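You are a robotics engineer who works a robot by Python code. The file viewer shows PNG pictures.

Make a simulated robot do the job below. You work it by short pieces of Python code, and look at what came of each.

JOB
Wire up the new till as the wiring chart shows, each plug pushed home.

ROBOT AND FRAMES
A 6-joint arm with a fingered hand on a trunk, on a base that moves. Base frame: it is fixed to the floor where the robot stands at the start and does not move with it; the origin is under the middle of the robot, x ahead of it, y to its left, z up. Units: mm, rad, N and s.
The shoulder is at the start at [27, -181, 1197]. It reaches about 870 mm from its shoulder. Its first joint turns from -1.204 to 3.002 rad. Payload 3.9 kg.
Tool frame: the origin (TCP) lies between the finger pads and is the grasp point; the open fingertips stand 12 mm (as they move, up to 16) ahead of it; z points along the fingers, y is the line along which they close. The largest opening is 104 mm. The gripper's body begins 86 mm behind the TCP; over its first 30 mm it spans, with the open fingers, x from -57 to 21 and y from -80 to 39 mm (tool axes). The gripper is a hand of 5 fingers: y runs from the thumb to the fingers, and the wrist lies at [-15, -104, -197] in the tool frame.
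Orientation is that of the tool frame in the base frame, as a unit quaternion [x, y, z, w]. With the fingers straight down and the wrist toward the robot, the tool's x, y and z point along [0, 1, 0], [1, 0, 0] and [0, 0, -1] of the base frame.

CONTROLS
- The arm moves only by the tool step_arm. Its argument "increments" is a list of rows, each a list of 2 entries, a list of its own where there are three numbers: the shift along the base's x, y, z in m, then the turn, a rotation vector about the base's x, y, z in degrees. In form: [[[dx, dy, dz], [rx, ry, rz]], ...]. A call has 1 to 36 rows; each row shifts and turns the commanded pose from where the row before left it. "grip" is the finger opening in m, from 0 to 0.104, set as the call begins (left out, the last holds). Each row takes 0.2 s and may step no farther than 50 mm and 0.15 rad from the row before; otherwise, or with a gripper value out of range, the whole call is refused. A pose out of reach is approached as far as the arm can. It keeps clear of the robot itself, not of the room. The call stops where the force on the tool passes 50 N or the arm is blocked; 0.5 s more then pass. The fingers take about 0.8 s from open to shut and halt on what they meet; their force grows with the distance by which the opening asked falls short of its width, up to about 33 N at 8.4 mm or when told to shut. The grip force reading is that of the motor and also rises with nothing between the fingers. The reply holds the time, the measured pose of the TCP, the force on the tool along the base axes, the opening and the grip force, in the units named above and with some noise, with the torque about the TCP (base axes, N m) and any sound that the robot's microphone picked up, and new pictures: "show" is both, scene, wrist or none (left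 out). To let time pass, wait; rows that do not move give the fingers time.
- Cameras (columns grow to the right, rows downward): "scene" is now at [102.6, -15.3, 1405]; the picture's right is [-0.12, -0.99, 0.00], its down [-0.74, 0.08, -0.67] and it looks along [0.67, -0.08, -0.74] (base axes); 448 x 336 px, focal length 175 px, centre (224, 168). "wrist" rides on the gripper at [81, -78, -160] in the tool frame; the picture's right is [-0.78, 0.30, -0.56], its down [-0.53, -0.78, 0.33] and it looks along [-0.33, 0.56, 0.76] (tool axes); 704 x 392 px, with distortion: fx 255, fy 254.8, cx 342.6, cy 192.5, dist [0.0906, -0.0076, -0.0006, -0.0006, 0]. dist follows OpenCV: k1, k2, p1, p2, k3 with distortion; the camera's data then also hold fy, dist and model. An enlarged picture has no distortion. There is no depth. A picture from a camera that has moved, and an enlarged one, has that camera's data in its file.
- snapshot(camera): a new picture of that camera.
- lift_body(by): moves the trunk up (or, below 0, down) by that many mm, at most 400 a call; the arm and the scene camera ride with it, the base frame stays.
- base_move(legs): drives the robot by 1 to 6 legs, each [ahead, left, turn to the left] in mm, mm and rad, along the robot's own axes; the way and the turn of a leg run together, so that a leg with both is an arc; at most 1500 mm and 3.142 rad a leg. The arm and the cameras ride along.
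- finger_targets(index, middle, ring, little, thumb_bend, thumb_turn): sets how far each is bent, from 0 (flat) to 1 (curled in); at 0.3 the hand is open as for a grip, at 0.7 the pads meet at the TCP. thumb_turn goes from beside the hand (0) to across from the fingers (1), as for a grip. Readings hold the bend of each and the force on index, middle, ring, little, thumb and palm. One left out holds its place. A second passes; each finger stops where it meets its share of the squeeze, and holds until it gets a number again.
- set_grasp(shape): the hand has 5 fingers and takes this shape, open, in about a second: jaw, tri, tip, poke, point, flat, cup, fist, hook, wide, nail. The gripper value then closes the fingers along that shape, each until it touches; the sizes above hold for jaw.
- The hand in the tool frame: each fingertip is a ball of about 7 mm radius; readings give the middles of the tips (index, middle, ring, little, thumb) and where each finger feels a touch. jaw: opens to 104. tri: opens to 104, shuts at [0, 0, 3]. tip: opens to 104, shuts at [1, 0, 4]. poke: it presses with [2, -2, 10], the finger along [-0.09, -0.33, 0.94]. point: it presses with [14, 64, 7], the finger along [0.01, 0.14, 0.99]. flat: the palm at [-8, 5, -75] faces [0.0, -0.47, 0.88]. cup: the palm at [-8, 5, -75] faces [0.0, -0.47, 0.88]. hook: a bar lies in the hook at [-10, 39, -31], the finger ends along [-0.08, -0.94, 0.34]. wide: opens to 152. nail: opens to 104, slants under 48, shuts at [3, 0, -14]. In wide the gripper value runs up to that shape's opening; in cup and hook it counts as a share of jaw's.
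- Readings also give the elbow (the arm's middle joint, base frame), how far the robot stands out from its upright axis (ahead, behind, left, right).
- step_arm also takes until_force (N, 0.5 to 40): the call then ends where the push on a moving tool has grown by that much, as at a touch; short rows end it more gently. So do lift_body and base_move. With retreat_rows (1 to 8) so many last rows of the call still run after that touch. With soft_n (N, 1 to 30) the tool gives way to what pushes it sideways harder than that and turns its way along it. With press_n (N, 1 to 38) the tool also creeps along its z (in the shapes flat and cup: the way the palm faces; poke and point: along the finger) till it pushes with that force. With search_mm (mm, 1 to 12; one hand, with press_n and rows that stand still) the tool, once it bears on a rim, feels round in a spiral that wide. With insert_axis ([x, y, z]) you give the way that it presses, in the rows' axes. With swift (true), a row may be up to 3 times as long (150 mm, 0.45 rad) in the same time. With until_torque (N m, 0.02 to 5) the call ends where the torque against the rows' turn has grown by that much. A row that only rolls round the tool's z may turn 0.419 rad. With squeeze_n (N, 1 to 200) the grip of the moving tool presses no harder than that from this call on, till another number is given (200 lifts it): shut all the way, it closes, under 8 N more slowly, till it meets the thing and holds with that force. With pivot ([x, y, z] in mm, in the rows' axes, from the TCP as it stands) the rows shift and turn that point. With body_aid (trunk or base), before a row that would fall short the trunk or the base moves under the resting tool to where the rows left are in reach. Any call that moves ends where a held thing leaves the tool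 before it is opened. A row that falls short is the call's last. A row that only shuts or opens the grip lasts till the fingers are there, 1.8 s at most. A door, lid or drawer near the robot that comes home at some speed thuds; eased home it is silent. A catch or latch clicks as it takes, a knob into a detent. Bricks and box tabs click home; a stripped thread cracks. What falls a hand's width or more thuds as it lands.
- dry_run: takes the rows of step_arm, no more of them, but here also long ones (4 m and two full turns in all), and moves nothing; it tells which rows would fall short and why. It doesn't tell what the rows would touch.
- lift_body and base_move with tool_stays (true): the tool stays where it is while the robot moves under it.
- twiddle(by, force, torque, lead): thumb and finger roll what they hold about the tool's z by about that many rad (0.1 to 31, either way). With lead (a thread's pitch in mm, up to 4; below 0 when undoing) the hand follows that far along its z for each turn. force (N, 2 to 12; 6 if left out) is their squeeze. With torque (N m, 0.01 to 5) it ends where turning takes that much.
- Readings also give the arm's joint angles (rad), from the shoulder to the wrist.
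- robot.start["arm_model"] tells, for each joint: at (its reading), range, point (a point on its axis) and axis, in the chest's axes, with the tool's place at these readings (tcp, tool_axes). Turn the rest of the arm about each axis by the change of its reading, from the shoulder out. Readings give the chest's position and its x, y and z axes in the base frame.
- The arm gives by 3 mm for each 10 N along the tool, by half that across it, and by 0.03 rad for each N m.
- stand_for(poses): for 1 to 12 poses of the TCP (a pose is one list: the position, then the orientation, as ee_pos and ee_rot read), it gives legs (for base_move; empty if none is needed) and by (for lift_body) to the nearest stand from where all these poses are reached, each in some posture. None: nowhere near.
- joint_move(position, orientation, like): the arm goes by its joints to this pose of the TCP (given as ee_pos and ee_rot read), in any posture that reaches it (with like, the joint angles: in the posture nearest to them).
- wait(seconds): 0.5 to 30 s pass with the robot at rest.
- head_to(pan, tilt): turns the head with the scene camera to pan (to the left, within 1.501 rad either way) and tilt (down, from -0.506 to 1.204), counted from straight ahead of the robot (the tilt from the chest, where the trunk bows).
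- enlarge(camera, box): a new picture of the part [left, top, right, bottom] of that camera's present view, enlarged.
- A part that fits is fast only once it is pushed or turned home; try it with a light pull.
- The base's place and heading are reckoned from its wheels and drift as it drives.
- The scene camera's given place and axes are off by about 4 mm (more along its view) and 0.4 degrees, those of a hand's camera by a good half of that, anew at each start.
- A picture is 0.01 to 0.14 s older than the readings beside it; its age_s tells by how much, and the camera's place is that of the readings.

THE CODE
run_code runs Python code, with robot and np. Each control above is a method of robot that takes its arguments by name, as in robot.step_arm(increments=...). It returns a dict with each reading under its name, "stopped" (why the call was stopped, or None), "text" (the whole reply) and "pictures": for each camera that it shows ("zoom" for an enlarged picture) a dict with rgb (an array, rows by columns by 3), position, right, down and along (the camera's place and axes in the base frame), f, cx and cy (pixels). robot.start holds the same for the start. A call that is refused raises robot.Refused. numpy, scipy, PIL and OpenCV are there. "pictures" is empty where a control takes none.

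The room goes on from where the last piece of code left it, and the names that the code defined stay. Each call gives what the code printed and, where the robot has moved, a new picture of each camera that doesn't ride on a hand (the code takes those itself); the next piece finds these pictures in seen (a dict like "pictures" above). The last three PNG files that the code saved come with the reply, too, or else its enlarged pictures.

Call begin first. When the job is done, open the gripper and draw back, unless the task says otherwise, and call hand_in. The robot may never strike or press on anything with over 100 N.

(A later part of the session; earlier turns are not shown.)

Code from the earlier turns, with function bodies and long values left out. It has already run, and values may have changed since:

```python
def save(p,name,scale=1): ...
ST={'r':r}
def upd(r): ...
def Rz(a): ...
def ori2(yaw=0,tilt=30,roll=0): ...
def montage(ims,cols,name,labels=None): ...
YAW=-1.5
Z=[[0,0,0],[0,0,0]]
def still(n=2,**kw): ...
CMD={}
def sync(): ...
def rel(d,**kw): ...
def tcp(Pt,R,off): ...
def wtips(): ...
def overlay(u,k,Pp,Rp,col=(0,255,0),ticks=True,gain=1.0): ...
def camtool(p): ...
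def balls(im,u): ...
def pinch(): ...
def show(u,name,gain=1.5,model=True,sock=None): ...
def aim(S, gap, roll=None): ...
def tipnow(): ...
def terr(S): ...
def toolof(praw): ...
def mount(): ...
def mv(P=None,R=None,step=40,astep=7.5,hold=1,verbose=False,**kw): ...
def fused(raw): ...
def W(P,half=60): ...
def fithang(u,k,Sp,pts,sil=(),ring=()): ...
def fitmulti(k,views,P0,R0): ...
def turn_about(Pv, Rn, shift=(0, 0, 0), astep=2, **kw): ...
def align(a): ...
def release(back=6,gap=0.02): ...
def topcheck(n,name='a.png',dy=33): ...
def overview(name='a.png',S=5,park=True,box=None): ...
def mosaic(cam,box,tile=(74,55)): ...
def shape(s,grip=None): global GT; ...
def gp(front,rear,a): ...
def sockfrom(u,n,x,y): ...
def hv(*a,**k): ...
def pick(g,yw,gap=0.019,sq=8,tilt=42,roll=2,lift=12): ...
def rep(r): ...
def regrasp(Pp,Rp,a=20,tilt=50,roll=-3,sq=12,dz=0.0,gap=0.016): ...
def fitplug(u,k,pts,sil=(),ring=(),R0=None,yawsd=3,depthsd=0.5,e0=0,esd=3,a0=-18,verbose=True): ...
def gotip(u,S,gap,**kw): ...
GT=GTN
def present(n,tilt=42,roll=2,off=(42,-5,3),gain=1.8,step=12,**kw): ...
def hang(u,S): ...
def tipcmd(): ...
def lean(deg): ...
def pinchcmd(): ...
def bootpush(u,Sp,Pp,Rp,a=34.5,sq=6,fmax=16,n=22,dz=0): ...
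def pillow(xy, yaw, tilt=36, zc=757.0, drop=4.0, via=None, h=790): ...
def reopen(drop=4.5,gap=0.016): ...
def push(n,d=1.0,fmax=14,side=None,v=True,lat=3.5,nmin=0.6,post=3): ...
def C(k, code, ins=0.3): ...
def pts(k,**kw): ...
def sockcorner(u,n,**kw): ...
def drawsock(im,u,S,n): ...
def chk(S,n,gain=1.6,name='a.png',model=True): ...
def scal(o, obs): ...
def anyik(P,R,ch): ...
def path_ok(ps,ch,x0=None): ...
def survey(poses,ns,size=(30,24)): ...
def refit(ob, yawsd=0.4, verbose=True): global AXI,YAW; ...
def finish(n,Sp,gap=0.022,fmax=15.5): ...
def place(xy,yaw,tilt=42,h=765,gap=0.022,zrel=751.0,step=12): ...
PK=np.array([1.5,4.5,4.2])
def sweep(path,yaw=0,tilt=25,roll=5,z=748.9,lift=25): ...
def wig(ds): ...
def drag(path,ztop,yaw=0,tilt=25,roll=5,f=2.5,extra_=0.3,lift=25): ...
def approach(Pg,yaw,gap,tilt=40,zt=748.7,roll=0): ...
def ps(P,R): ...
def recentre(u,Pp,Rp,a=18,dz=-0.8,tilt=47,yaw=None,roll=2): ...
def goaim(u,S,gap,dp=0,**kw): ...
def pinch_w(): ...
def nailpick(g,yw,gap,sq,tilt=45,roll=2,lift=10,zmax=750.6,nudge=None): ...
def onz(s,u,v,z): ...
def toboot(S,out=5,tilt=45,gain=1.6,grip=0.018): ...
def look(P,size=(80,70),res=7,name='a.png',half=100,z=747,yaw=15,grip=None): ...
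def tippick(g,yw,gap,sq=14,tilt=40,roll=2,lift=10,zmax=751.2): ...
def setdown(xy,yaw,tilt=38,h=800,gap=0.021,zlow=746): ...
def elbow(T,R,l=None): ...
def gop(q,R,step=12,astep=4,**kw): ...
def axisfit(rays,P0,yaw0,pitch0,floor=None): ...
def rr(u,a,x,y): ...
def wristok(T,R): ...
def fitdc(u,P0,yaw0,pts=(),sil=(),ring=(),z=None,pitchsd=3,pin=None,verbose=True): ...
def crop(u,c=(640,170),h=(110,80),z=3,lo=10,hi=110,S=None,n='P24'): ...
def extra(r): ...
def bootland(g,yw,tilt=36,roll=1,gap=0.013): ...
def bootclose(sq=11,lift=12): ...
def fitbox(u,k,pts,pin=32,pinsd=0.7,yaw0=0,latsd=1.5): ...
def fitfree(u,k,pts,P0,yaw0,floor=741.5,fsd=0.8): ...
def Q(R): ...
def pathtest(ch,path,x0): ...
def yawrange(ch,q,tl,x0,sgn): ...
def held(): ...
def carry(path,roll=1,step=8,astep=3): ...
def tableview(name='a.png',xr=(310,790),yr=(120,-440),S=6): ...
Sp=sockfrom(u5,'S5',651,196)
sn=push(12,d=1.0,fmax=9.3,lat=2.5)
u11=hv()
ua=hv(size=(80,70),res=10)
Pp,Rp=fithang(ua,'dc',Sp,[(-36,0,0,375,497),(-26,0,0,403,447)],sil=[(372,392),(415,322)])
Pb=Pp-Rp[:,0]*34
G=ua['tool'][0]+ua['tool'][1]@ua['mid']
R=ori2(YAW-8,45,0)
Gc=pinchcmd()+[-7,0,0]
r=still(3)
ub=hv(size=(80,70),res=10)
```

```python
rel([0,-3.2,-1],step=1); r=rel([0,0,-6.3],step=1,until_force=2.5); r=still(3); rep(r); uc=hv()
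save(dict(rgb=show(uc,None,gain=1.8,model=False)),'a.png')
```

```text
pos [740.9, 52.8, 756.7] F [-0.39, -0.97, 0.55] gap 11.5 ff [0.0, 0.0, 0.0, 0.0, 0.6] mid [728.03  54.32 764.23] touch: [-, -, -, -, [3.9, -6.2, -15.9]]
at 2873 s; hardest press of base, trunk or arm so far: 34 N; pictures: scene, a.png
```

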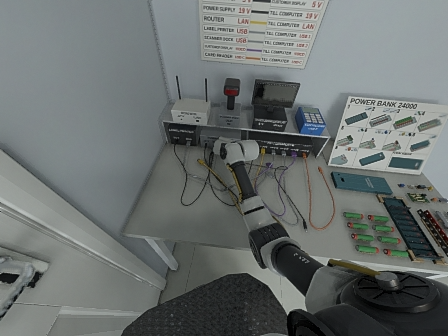

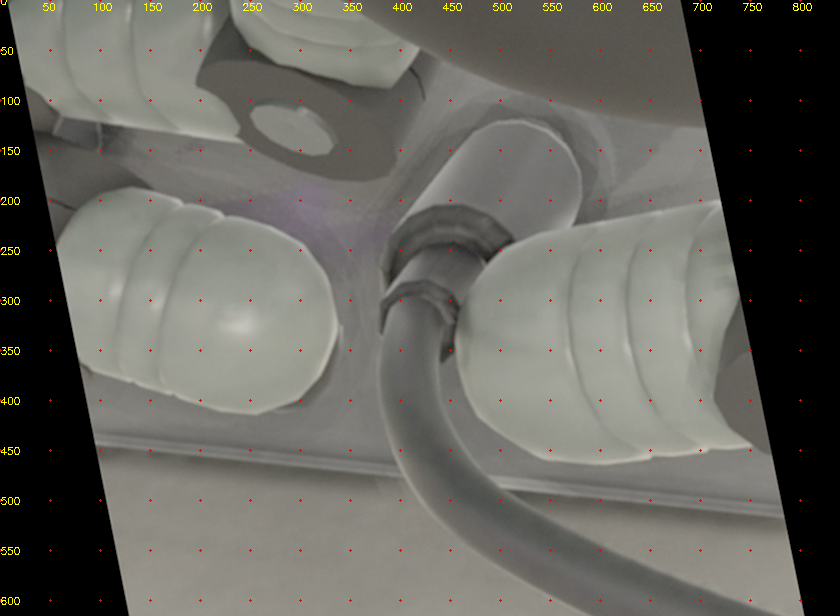

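```python
rel([0.5,0,0.6],step=1); r=still(7,grip=0.0,squeeze_n=6); rep(r); rel([0.5,0.8,3.0],step=1); u0=hv()
sn=push(18,d=1.0,fmax=16,side=[0,0,0.08]); u1=hv(); rep(ST['r']); print(sn)
montage([show(x,None,model=False,gain=1.8) for x in (u0,u1)],2,'a.png')
```

```text
pos [741.2, 53.0, 759.1] F [0.06, -0.33, 0.2] gap 3.1 ff [1.9, 0.0, 0.1, 0.1, 2.3] mid [727.92  52.05 767.83] touch: [[1.5, 0.8, -14.9], -, -, -, [2.1, -6.1, -16.4]] 
1: x743 F(-2.5 -0.3 -0.6) N4/4 | 2: x744 F(-1.8 -0.5 -0.8) N3/2 | 3: x743 F(-2.5 -0.9 -1.1) N0/0
pos [743.2, 54.2, 761.0] F [-3.44, -0.12, -1.12] gap 0.0 ff [0.1, 0.1, 0.1, 0.0, 0.0] mid [730.49  53.16 768.81]  
False
at 2882 s; hardest press of base, trunk or arm so far: 34 N; pictures: scene, a.png
```

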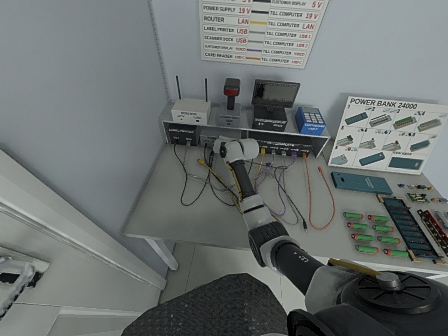

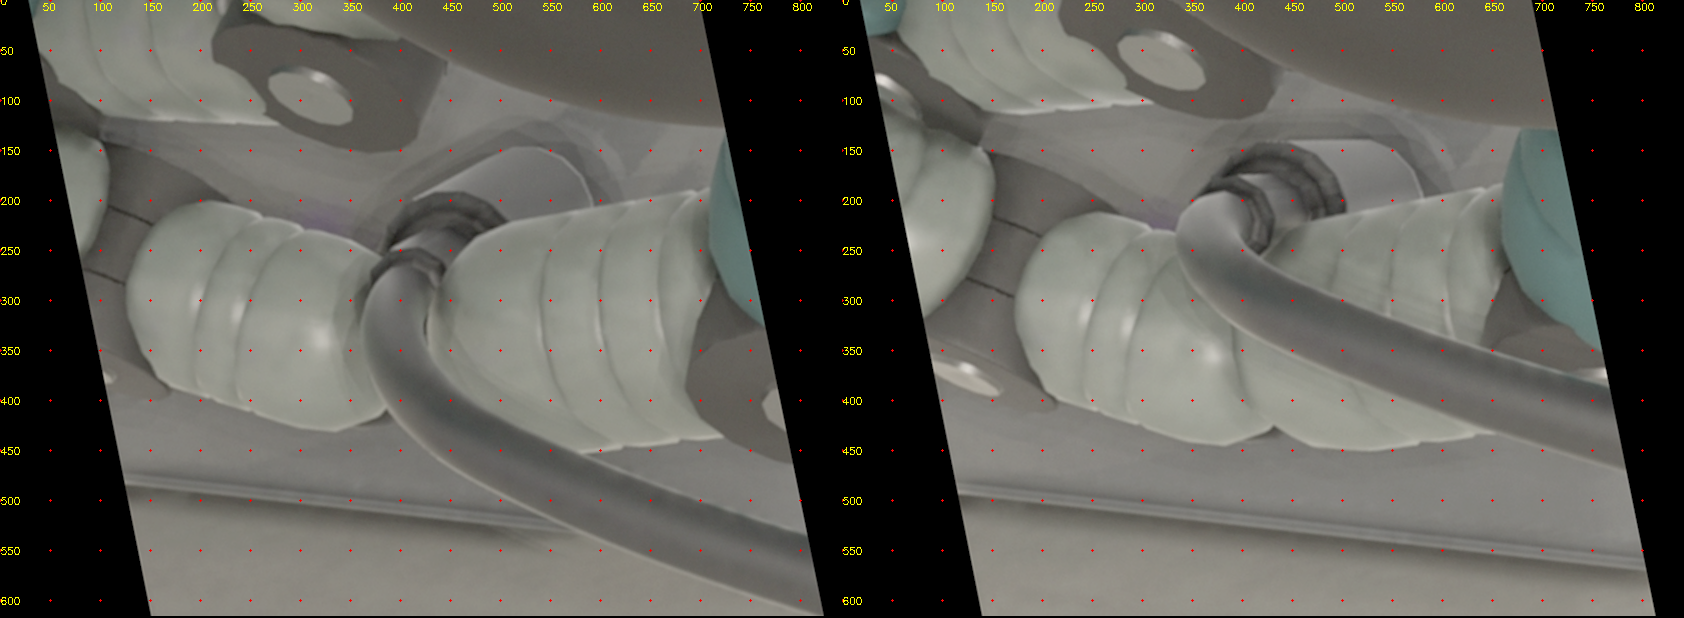

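```python
r=upd(robot.step_arm(increments=[[[-0.002,0,0.001],[0,0,0]],Z,Z,Z,Z,Z],grip=0.011)); sync(); rep(r); print(r['wrist_torque']); uc=hv()
save(dict(rgb=drawsock(show(uc,None,gain=1.8,model=False),uc,Sp,'S5')),'a.png')
```

```text
pos [742.6, 52.8, 761.7] F [-0.15, -0.53, -0.62] gap 12.0 ff [0.0, 0.1, 0.1, 0.0, 0.4] mid [730.76  54.05 769.66] touch: [-, -, -, -, [2.1, -7.7, -16.9]] 
[0.03, 0.03, -0.01]
at 2884 s; hardest press of base, trunk or arm so far: 34 N; pictures: scene, a.png
```

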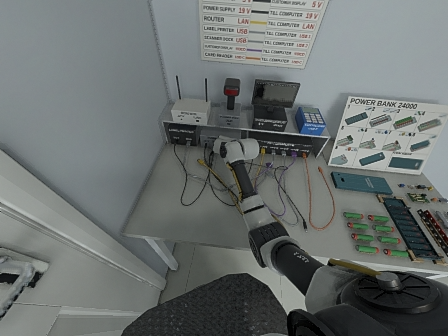

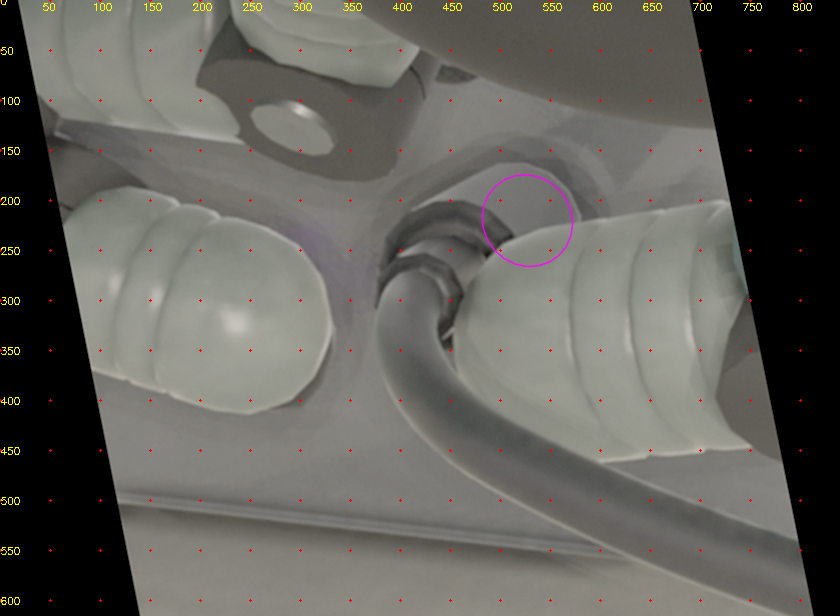

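```python
rel([0,-0.8,0],step=1); r=rel([0,0,4.2],step=1); r=still(3); ua=hv(); r=still(7,grip=0.0,squeeze_n=6); rep(r); ub=hv()
montage([show(x,None,model=False,gain=1.8) for x in (ua,ub)],2,'a.png')
```

```text
pos [742.1, 53.3, 765.0] F [-0.28, 0.68, -0.08] gap 5.5 ff [6.7, 0.1, 0.1, 0.1, 4.9] mid [729.35  52.68 772.14] touch: [[-1.7, 2.6, -8.0], -, -, -, [3.4, -6.5, -16.5]]
at 2890 s; hardest press of base, trunk or arm so far: 34 N; pictures: scene, a.png
```

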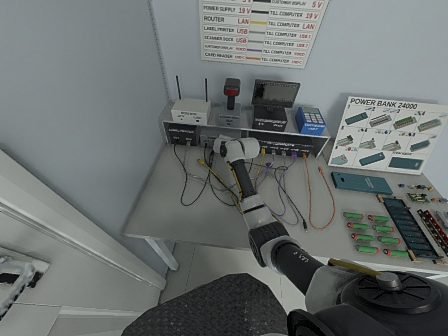

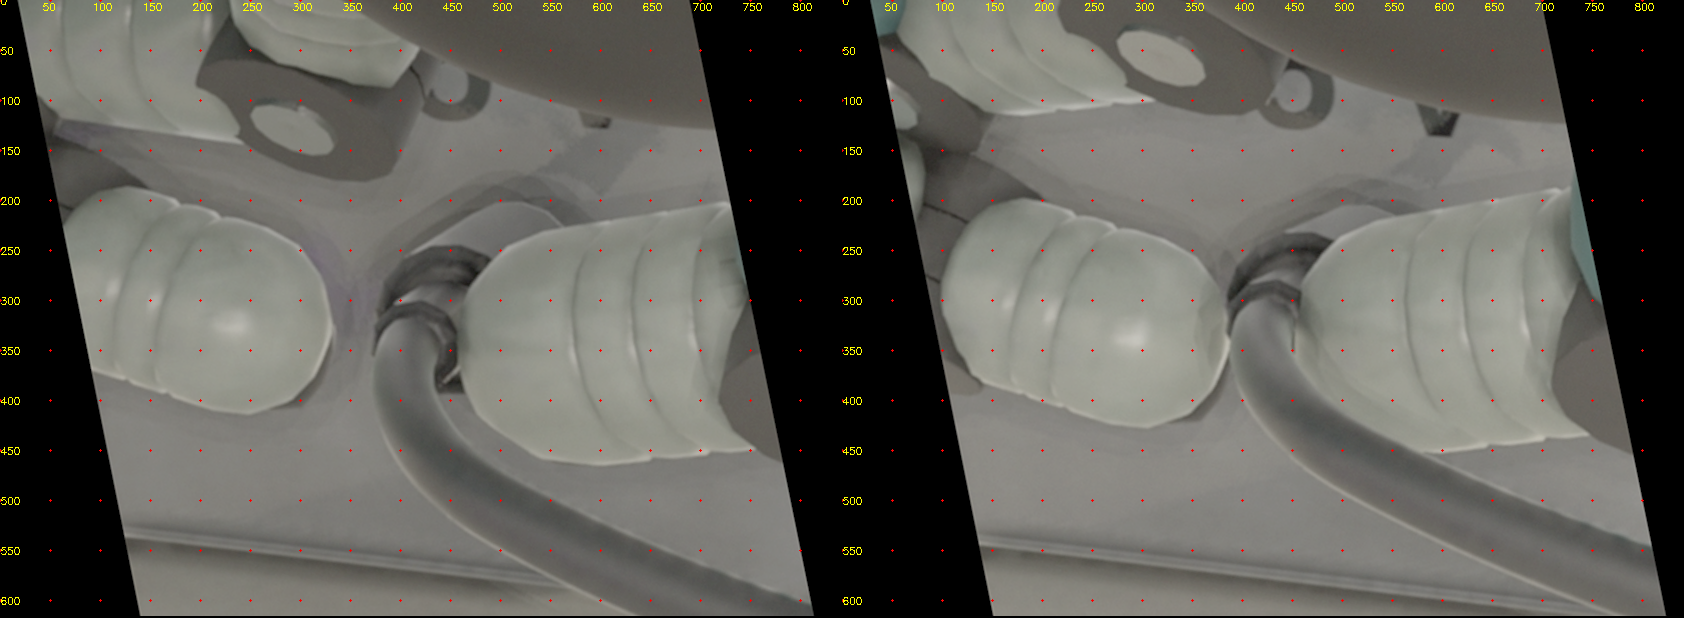

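```python
G=pinchcmd(); R=ori2(YAW-5,45,0); mv(tcp(G+[0,1.0,-1.5],R,GT),R,step=1,astep=1.5)
sn=push(5,d=1.0,fmax=7); u1=hv(); rep(ST['r']); print(sn)
save(dict(rgb=show(u1,None,model=False,gain=1.8)),'a.png')
```

```text
1: x743 F(-2.5 0.2 0.4) N6/5 | 2: x743 F(-3.4 0.3 0.1) N6/6 | 3: x744 F(-3.9 0.4 -0.1) N6/5 | 4: x746 F(-4.0 0.0 -0.2) N6/5 | 5: x746 F(-4.0 -0.1 0.1) N5/5
pos [746.2, 55.4, 764.5] F [-3.72, 0.03, -0.27] gap 5.2 ff [4.8, 0.0, 0.1, 0.0, 5.1] mid [732.65  54.58 772.97] touch: [[0.2, 0.6, -11.2], -, -, -, [0.6, -7.5, -15.4]] 
False
at 2896 s; hardest press of base, trunk or arm so far: 34 N; pictures: scene, a.png
```

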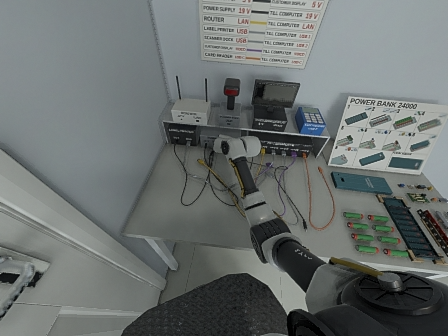

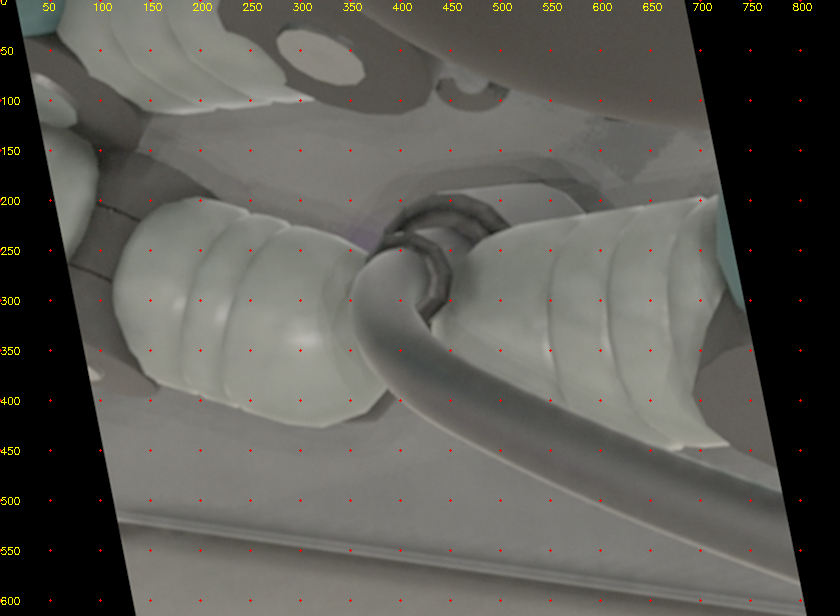

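```python
r=upd(robot.step_arm(increments=[[[-0.003,0,0.001],[0,0,0]],Z,Z,Z,Z,Z],grip=0.011)); sync(); rel([-3,-1,4],step=1.5); r=still(3); rep(r); uc=hv()
montage([drawsock(show(uc,None,gain=1.8,model=False),uc,Sp,'S5'),crop(uc,c=(480,300),h=(130,130),z=2,lo=10,hi=130)],2,'a.png')
```

```text
pos [741.4, 53.7, 770.9] F [0.31, -0.67, -0.08] gap 11.0 ff [0.0, 0.0, 0.0, 0.0, 0.4] mid [727.69  52.56 779.3 ] touch: [-, -, -, -, [4.5, -8.4, -17.0]]
at 2900 s; hardest press of base, trunk or arm so far: 34 N; pictures: scene, a.png
```

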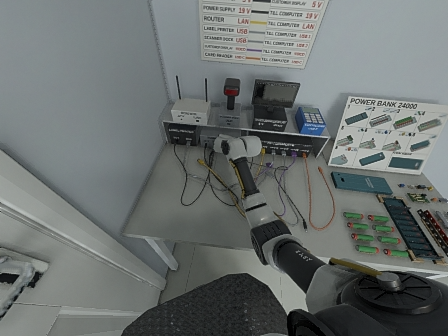

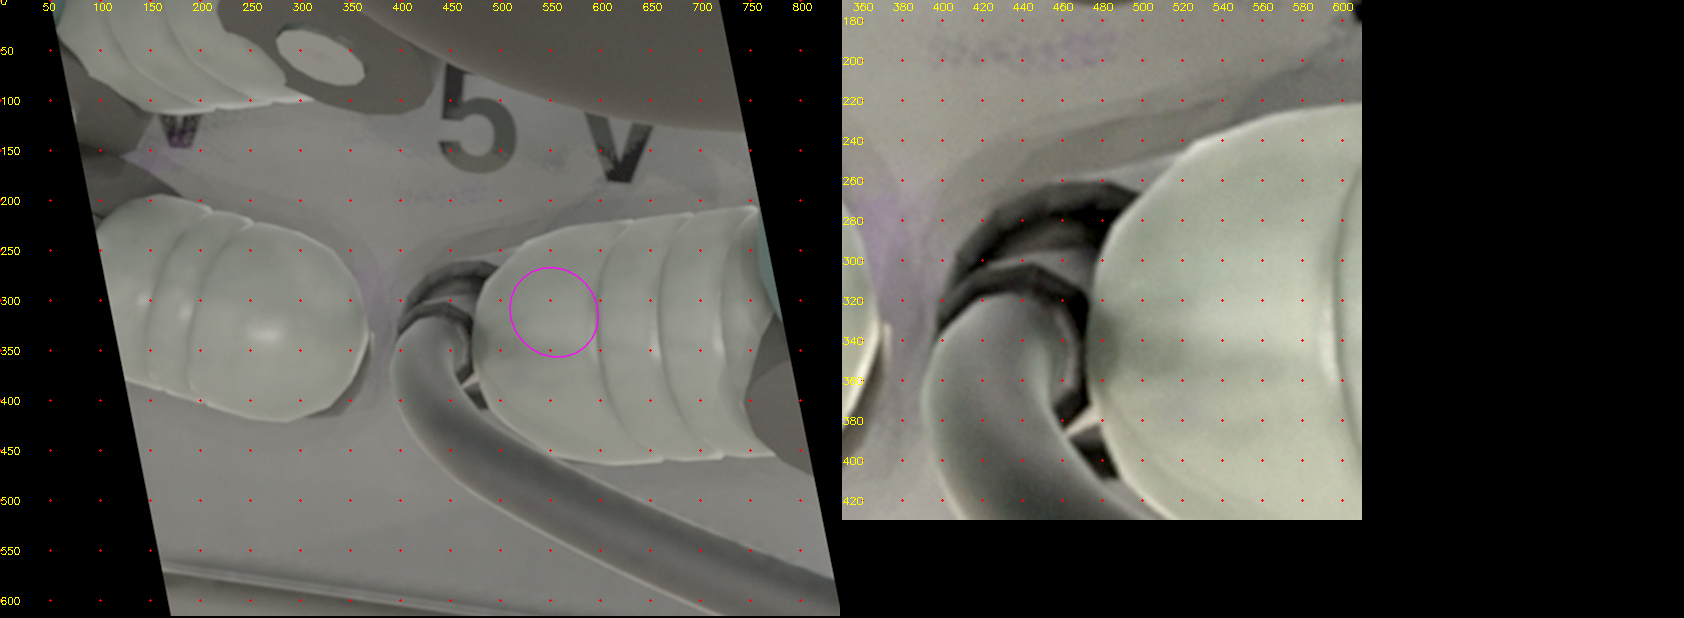

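```python
Pp,Rp=fithang(uc,'dc',Sp,[(-36,0,0,436,345),(-26,0,0,470,334)])
rel([1.2,-0.5,1.0],step=1); r=still(7,grip=0.0,squeeze_n=8); rep(r); ua=hv()
r=rel([0.3,1.8,-8.5],step=1); r=still(3); rep(r); ub=hv()
montage([drawsock(show(x,None,model=False,gain=1.8),x,Sp,'S5') for x in (ua,ub)],2,'a.png')
```

```text
front [763.29  53.08 770.62] ypr [  3.6 -11.6   0.5] out by 2.9 res [-0.1 -0.1  0.1  0.2]
pos [742.2, 52.6, 771.9] F [-0.01, -0.09, 0.01] gap 0.1 ff [0.0, 0.0, 0.0, 0.0, 0.0] mid [729.51  52.   780.62]  
pos [743.1, 55.5, 763.7] F [0.0, -0.09, -0.09] gap 0.1 ff [0.0, 0.0, 0.0, 0.0, 0.0] mid [730.41  54.9  772.42]
at 2908 s; hardest press of base, trunk or arm so far: 34 N; pictures: scene, a.png
```

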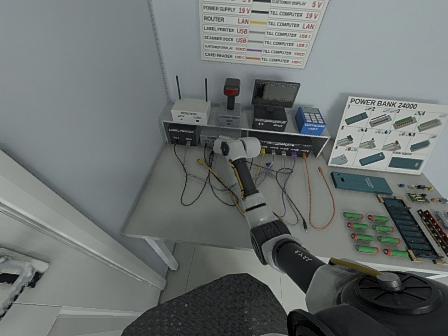

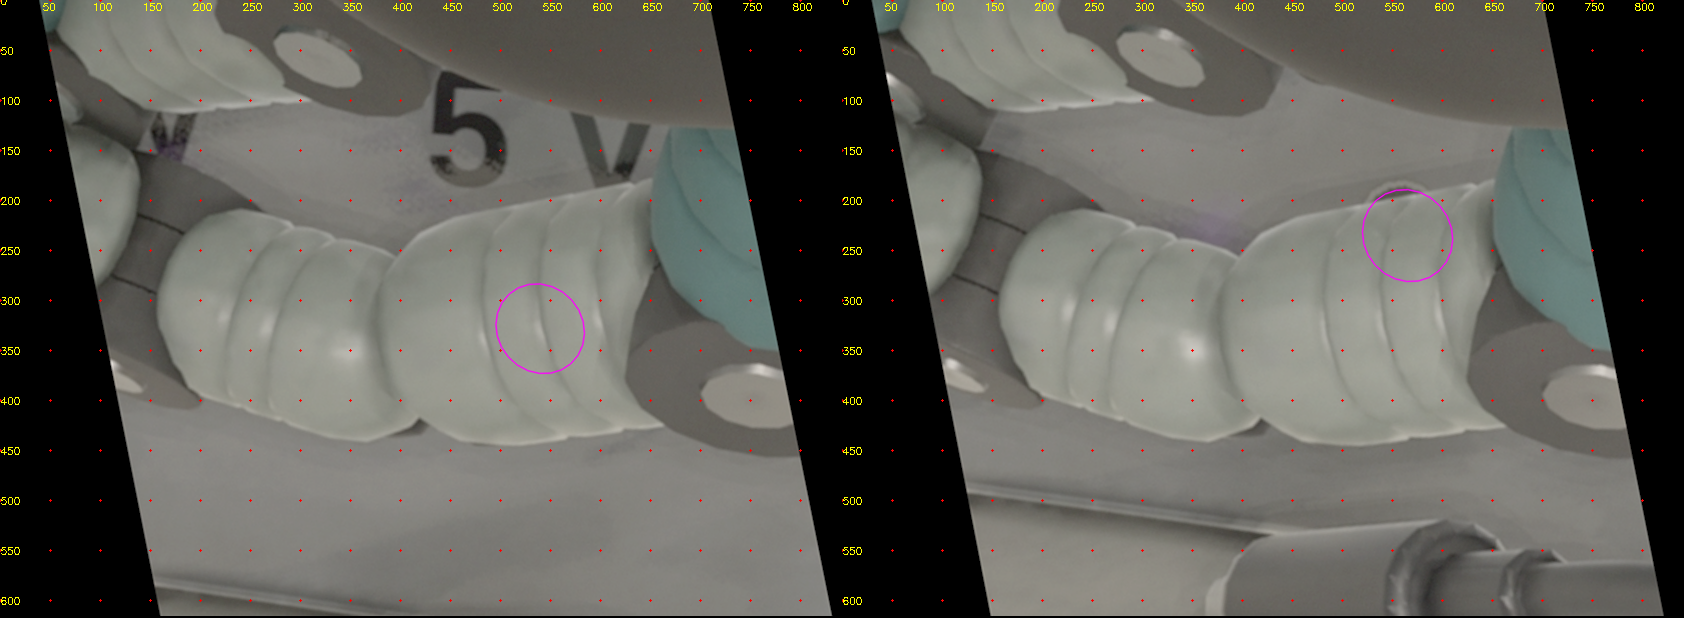

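```python
rel([-10,2,20],step=5); rel([-30,0,40],step=12); still(3,grip=0.014)
p=look([715,25],size=(160,130),res=5,name='a.png',half=120)
```

```text
at 2914 s; hardest press of base, trunk or arm so far: 34 N; pictures: scene, a.png
```

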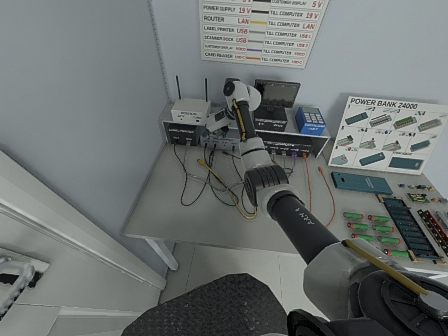

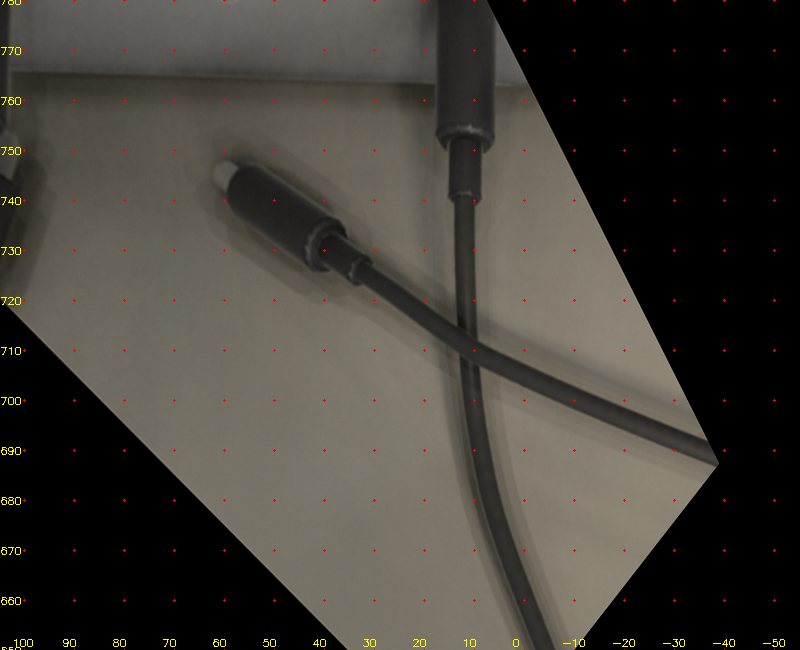

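```python
mv([680,-10,850],ori2(0,18)); upd(robot.set_grasp(shape='poke')); sync()
R=ori2(0,16,0); T=tcp([710,-32,749],R,PK); print(wristok(T+[0,0,30],R),elbow(T,R))
sweep([(710,-32),(680,-34),(655,-38),(632,-42)],yaw=0,tilt=16,roll=0,lift=35)
p=look([665,25],size=(160,150),res=4.5,name='a.png',half=130)
```

```text
(np.True_, array([ 670., -141.,  977.]), 99) (1.27, 906)
landed [710.84 -30.48 746.87] [0.2, 0.0, 0.0]
[678.32 -34.   749.05] [0.6, -0.4, 0.1] None
[654.12 -38.1  748.25] [-0.4, -0.3, -0.2] None
[631.12 -41.8  747.75] [-0.2, 0.6, 0.3] None
at 2930 s; hardest press of base, trunk or arm so far: 34 N; pictures: scene, a.png
```

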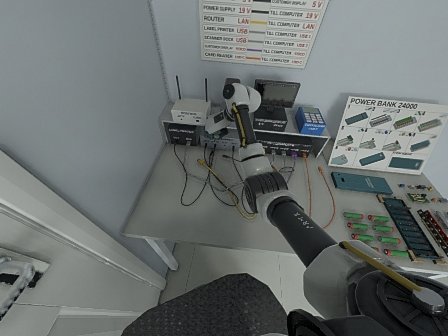

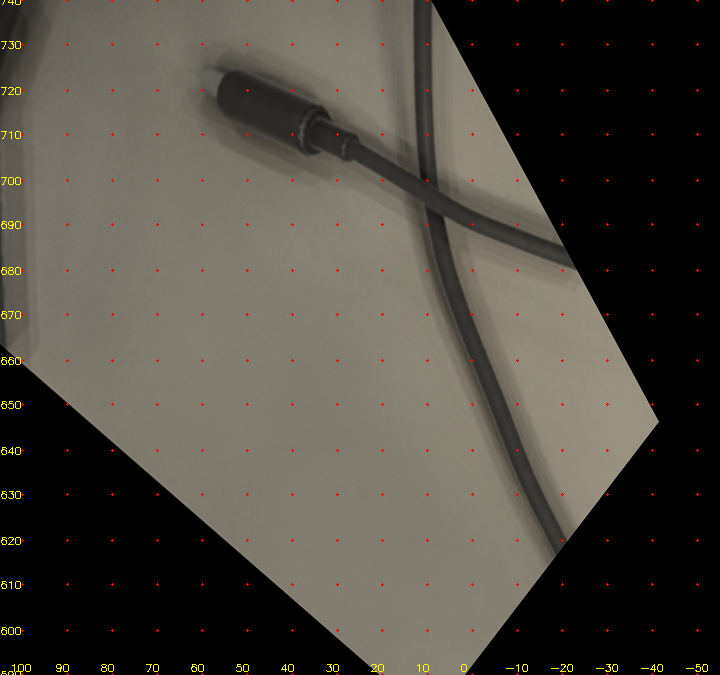

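```python
sweep([(721,23),(690,22),(660,16),(630,8),(610,4)],yaw=0,tilt=18,roll=0,lift=35)
p=look([665,25],size=(160,150),res=4.5,name='a.png',half=130)
```

```text
landed [720.38  23.39 747.83] [0.5, 1.1, 1.7]
[689.77  22.3  748.94] [-0.3, 0.0, -1.0] None
[659.77  16.   748.94] [-0.3, 0.0, 0.3] None
[630.07   7.6  748.54] [-0.6, -0.1, 0.0] None
[609.17   3.8  747.64] [-0.7, -0.4, 0.7] None
at 2946 s; hardest press of base, trunk or arm so far: 34 N; pictures: scene, a.png
```

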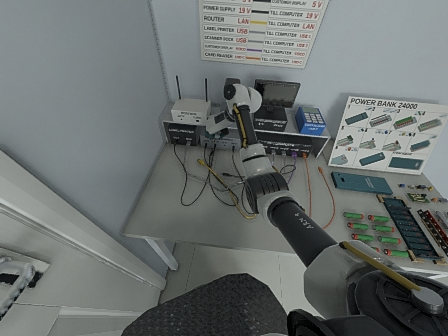

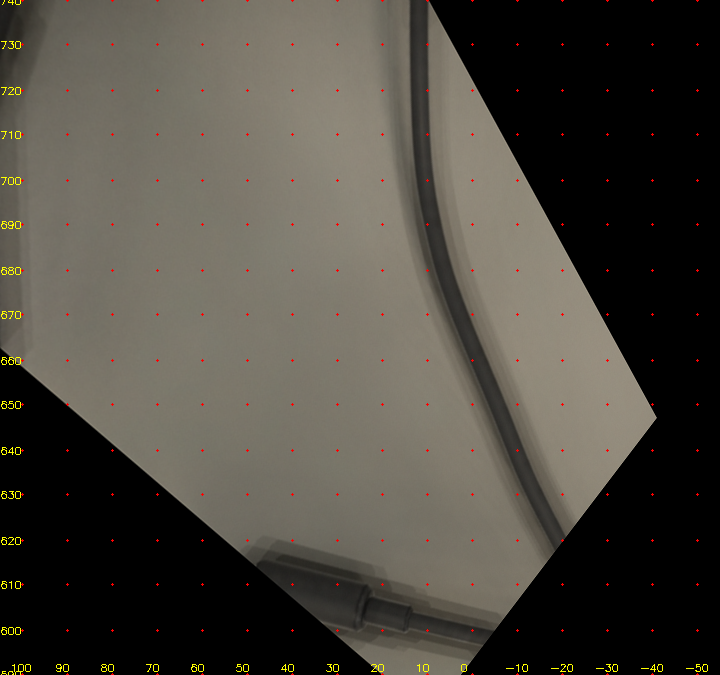

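```python
shape('nail',0.014); sync()
p=look([605,25],size=(110,100),res=6,name='b.png',half=100); OV=tableview(S=6)
```

```text
at 2951 s; hardest press of base, trunk or arm so far: 34 N; pictures: scene, b.png, a.png
```

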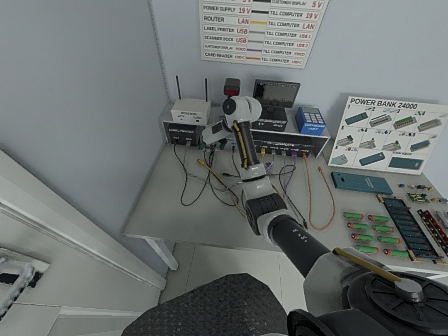

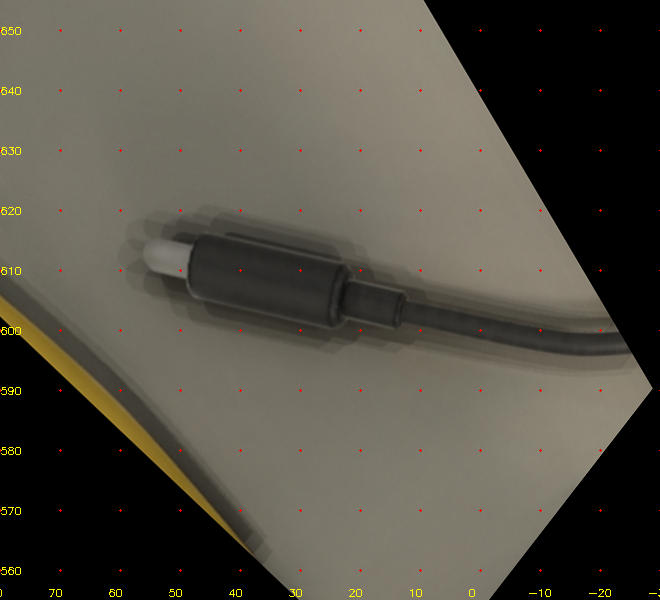

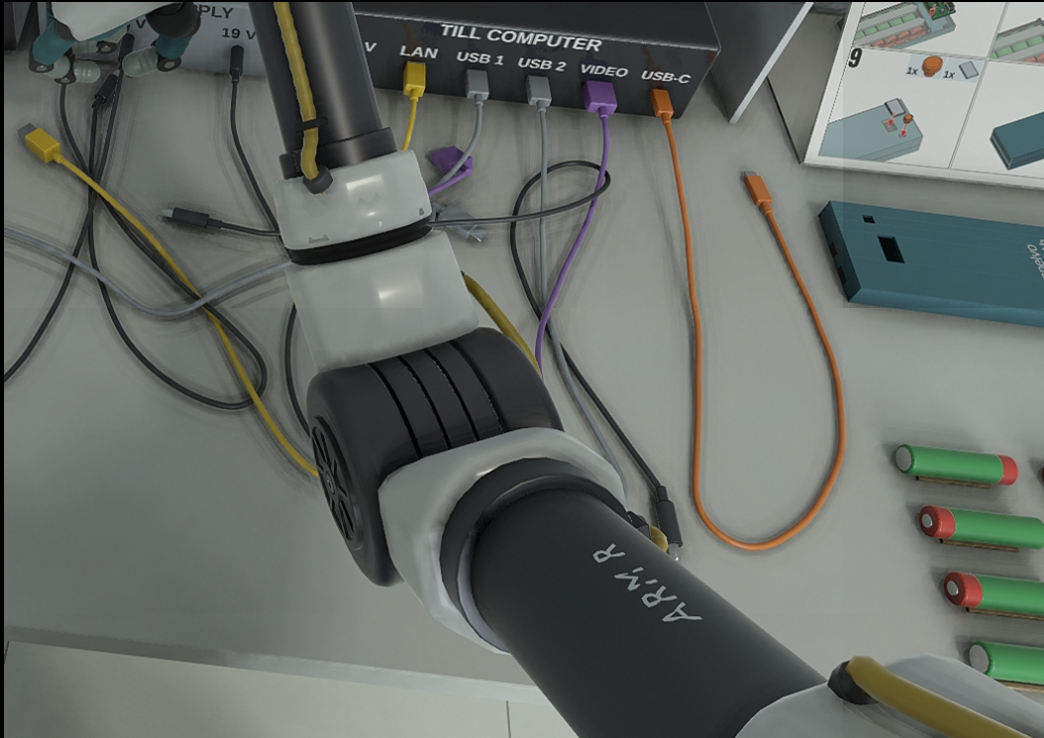

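```python
mv([605,35,820],ori2(40,28,1),step=20,astep=5)
g,yw=gp((611,48),(605.7,23),32); R=ori2(72,35,1); print(elbow(tcp([*g,790],R,GT),R),wristok(tcp([*g,790],R,GT),R)); u=bootland(g,72,tilt=35,roll=1,gap=0.013)
```

```text
(-1, 0) (np.True_, array([ 677., -102.,  948.]), 85)
landed [ 0.73  0.89 -2.76] tips [591.77  22.8  746.41] [618.33  13.83 747.81]
pos [606.3, 28.2, 738.3] F [0.44, 0.15, 2.92] gap 13.5 ff [2.5, 0.0, 0.1, 0.0, 2.3] mid [604.05  18.31 748.81] touch: [[6.6, 8.8, -6.6], -, -, -, [7.3, -10.0, -8.4]]
at 2960 s; hardest press of base, trunk or arm so far: 34 N; pictures: scene, a.png
```

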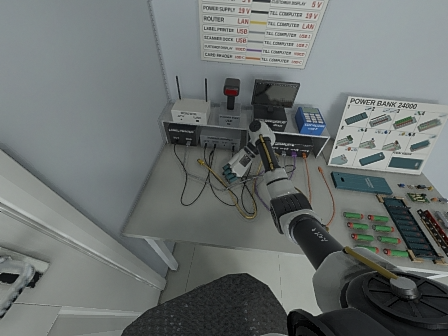

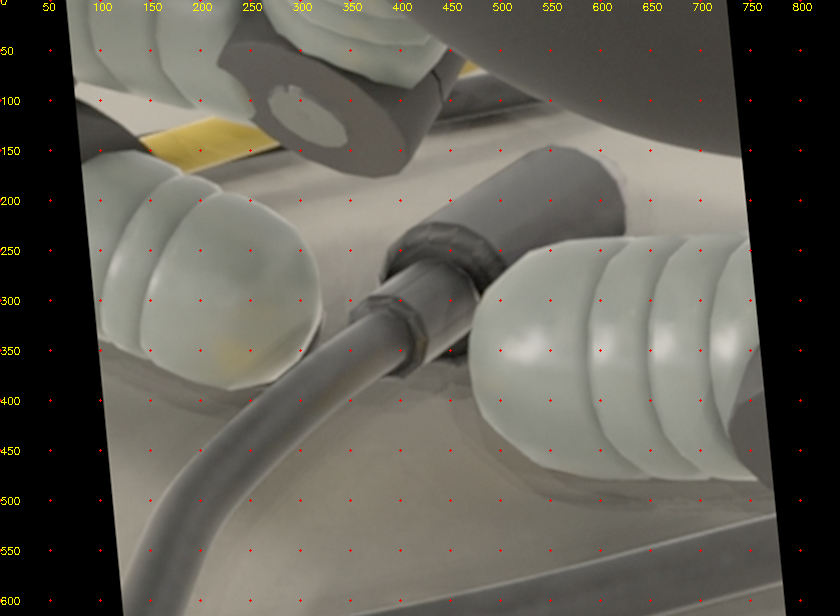

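```python
G=pinchcmd(); R=ori2(72,33,1); mv(tcp(G+Rz(76)@[0.5,-2.0,0]+[0,0,4.0],R,GT),R,step=1,astep=2); r=still(3); rep(r); u2=hv()
r=still(7,grip=0.0,squeeze_n=11); rep(r); u3=hv()
montage([show(x,None,model=False,gain=1.7) for x in (u2,u3)],2,'a.png')
```

```text
pos [607.9, 27.4, 740.7] F [0.25, 0.13, 0.09] gap 12.7 ff [0.0, 0.0, 0.1, 0.0, 0.0] mid [605.66  17.8  751.47]  
pos [608.0, 26.1, 741.1] F [0.08, -0.25, 0.38] gap 0.4 ff [8.6, 0.0, 0.0, 0.1, 10.5] mid [606.72  14.51 750.09] touch: [[6.4, 0.3, -6.9], -, -, -, [5.0, -6.8, -7.3]]
at 2965 s; hardest press of base, trunk or arm so far: 34 N; pictures: scene, a.png
```

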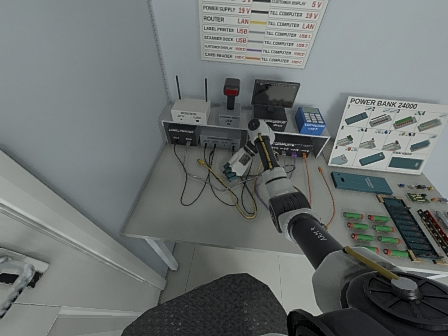

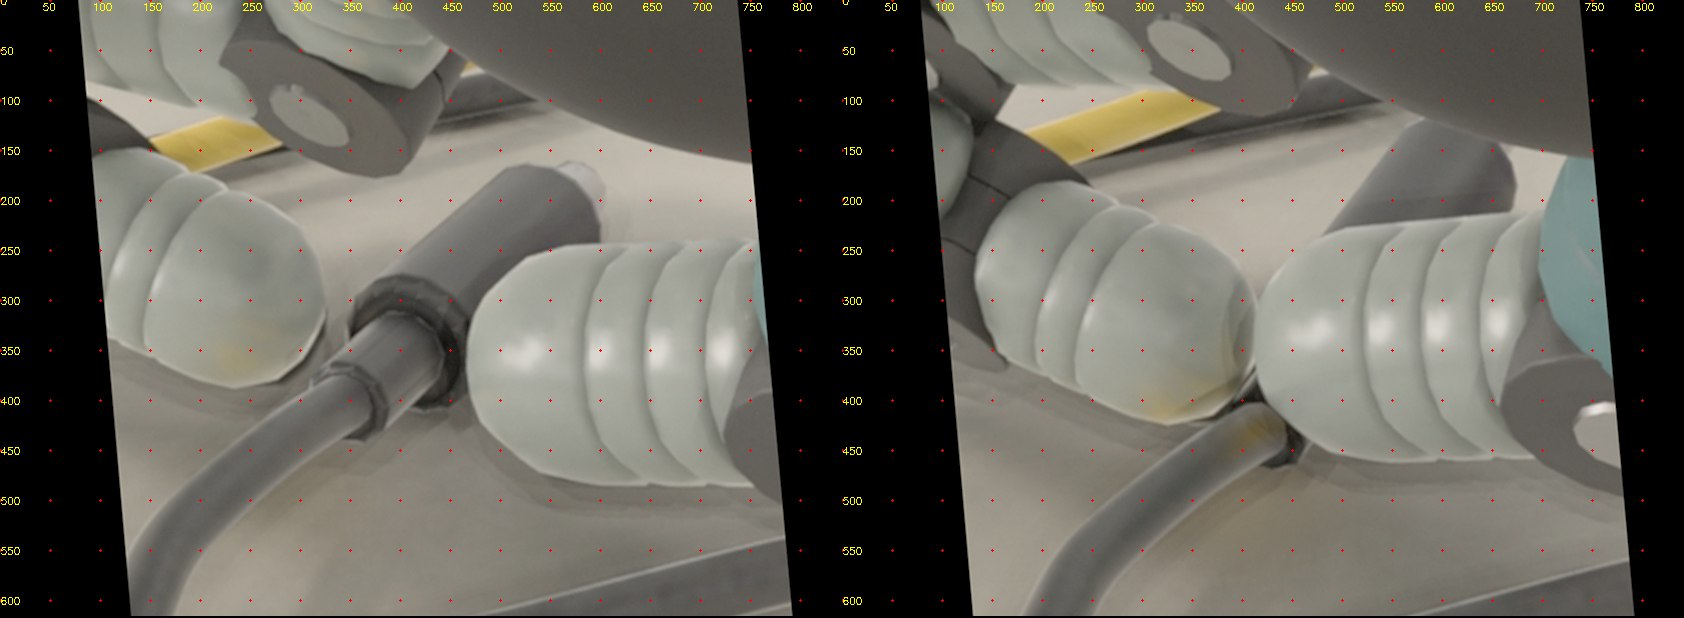

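```python
r=still(5,grip=0.012); rel([0,0,-2.2],step=1); r=still(3); rep(r); u2=hv()
save(dict(rgb=show(u2,None,model=False,gain=1.7)),'a.png')
```

```text
pos [609.4, 29.3, 737.7] F [0.1, -0.13, -0.31] gap 13.3 ff [0.1, 0.1, 0.0, 0.0, 0.0] mid [607.15  19.49 748.69]
at 2969 s; hardest press of base, trunk or arm so far: 34 N; pictures: scene, a.png
```

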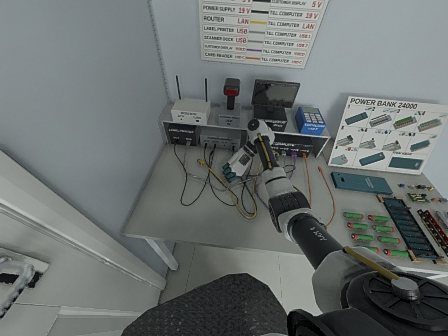

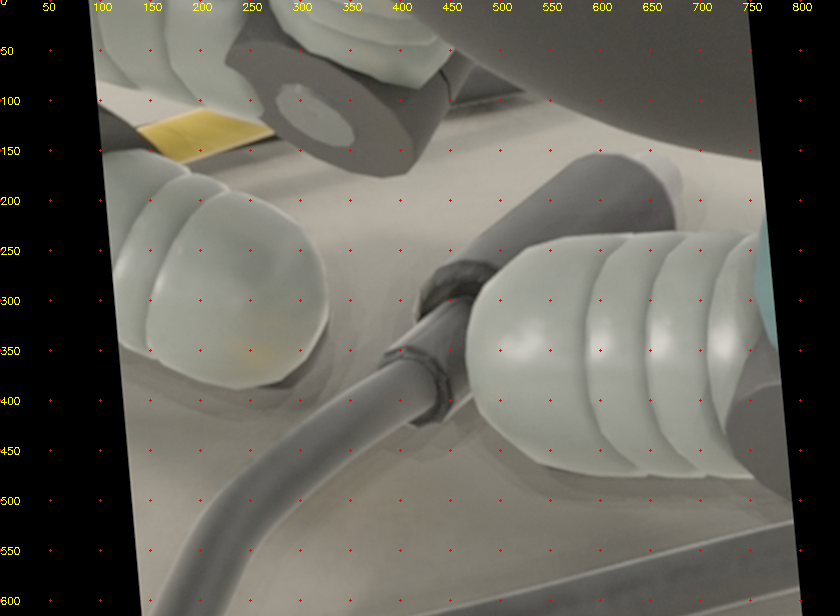

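```python
rel(Rz(72)@[0,-2.5,0]+[0,0,-0.5],step=1); r=still(3); rep(r); u2=hv()
r=still(8,grip=0.0,squeeze_n=7); rep(r); u3=hv()
montage([show(x,None,model=False,gain=1.7) for x in (u2,u3)],2,'a.png')
```

```text
pos [610.1, 27.3, 738.1] F [-0.04, -0.27, -0.1] gap 13.3 ff [0.0, 0.0, 0.0, 0.0, 0.1] mid [607.85  17.49 749.09]  
pos [610.2, 27.0, 738.3] F [0.0, 0.24, 1.3] gap 2.7 ff [3.8, 0.0, 0.0, 0.0, 2.4] mid [609.17  16.28 748.48] touch: [[2.8, 1.6, -9.7], -, -, -, [1.7, -4.6, -11.5]]
at 2974 s; hardest press of base, trunk or arm so far: 34 N; pictures: scene, a.png
```

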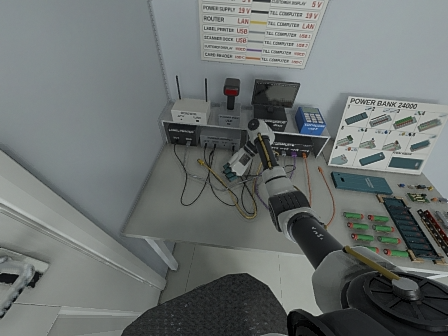

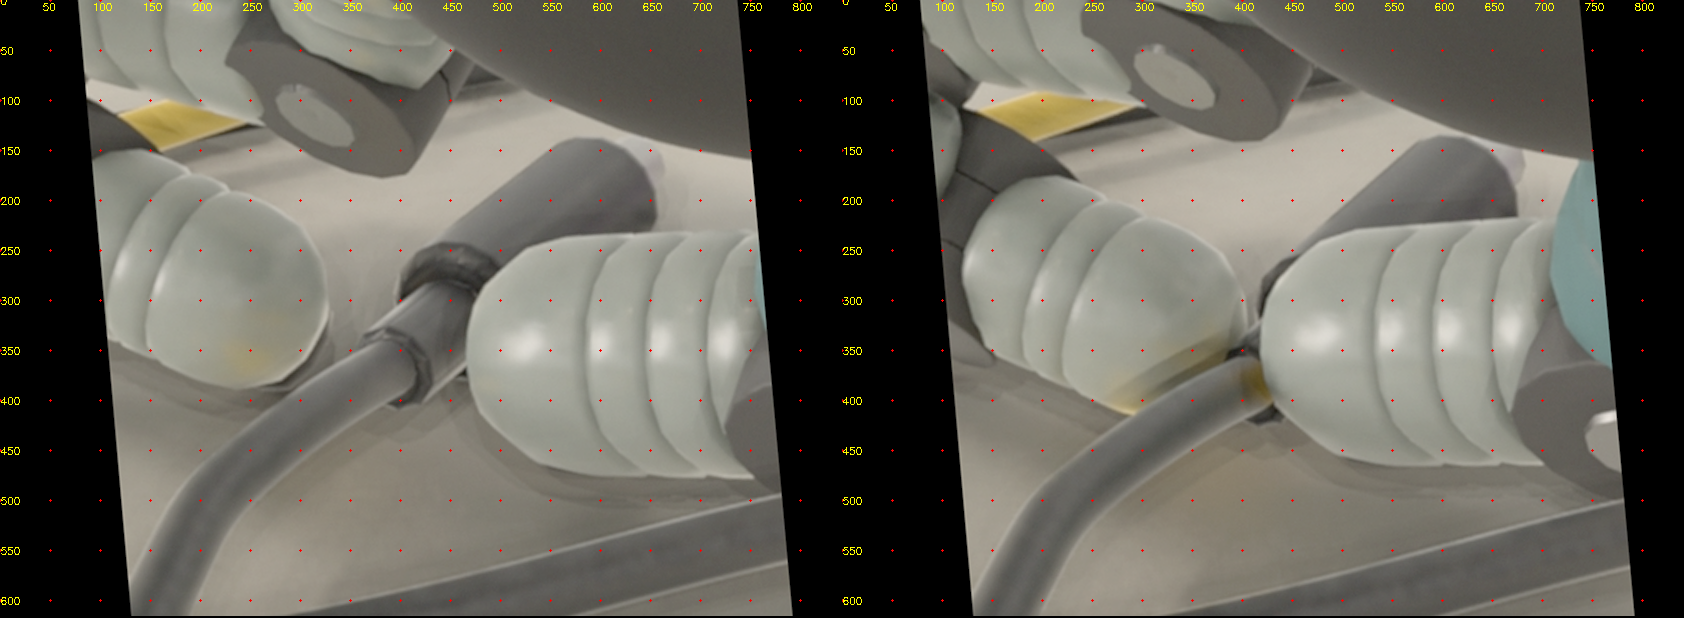

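```python
still(2,grip=0.0,squeeze_n=10); rel([0,0,12],step=3)
ok=carry([([630,28,764],62,34),([648,26,760],56,34)],step=5)
if ok:
    r=mv(tcp([648,26,752],CMD['R'],GT),step=1.5,until_force=1.5); r=still(6,grip=0.012); rep(r); u=hv(); save(dict(rgb=show(u,None,model=False,gain=1.6)),'a.png')
```

```text
[630, 28, 764] 62 gap 0.5 2.9 2.8 [-0.2, -0.9, 0.1] 
[648, 26, 760] 56 gap 0.5 3.0 3.0 [0.5, -0.2, 0.1] 
pos [652.3, 35.4, 741.9] F [-0.16, 0.15, 0.29] gap 12.8 ff [0.0, 0.1, 0.1, 0.0, 0.1] mid [647.09  26.35 752.54]
at 2983 s; hardest press of base, trunk or arm so far: 34 N; pictures: scene, a.png
```

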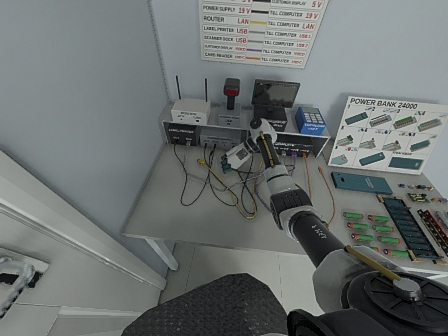

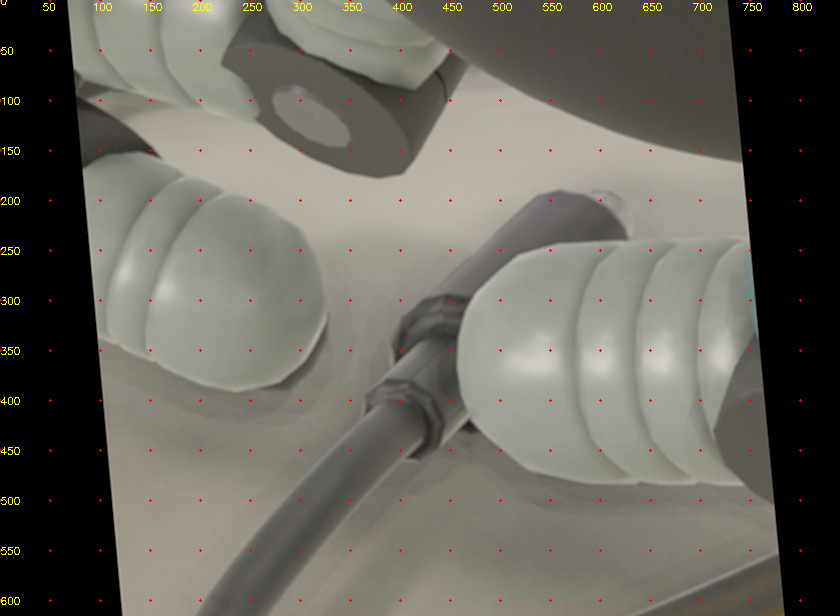

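```python
rel(Rz(58)@[0.7,-2.0,0],step=1); r=rel([0,0,-6],step=1,until_force=1.5); rel([0,0,0.3],step=1); r=still(3); rep(r); u2=hv()
r=still(7,grip=0.0,squeeze_n=10); rep(r); u3=hv()
montage([show(x,None,model=False,gain=1.7) for x in (u2,u3)],2,'a.png')
```

```text
pos [654.8, 34.1, 739.4] F [-0.07, 0.02, 0.69] gap 12.9 ff [0.0, 0.0, 0.0, 0.0, 0.7] mid [649.26  24.91 750.01] touch: [-, -, -, -, [8.1, -8.8, -7.7]] 
pos [654.8, 34.2, 738.6] F [0.02, -0.06, 0.98] gap 2.1 ff [4.6, 0.0, 0.0, 0.0, 4.3] mid [650.99  24.11 748.49] touch: [[3.3, 1.1, -9.1], -, -, -, [2.0, -5.6, -9.6]]
at 2991 s; hardest press of base, trunk or arm so far: 34 N; pictures: scene, a.png
```

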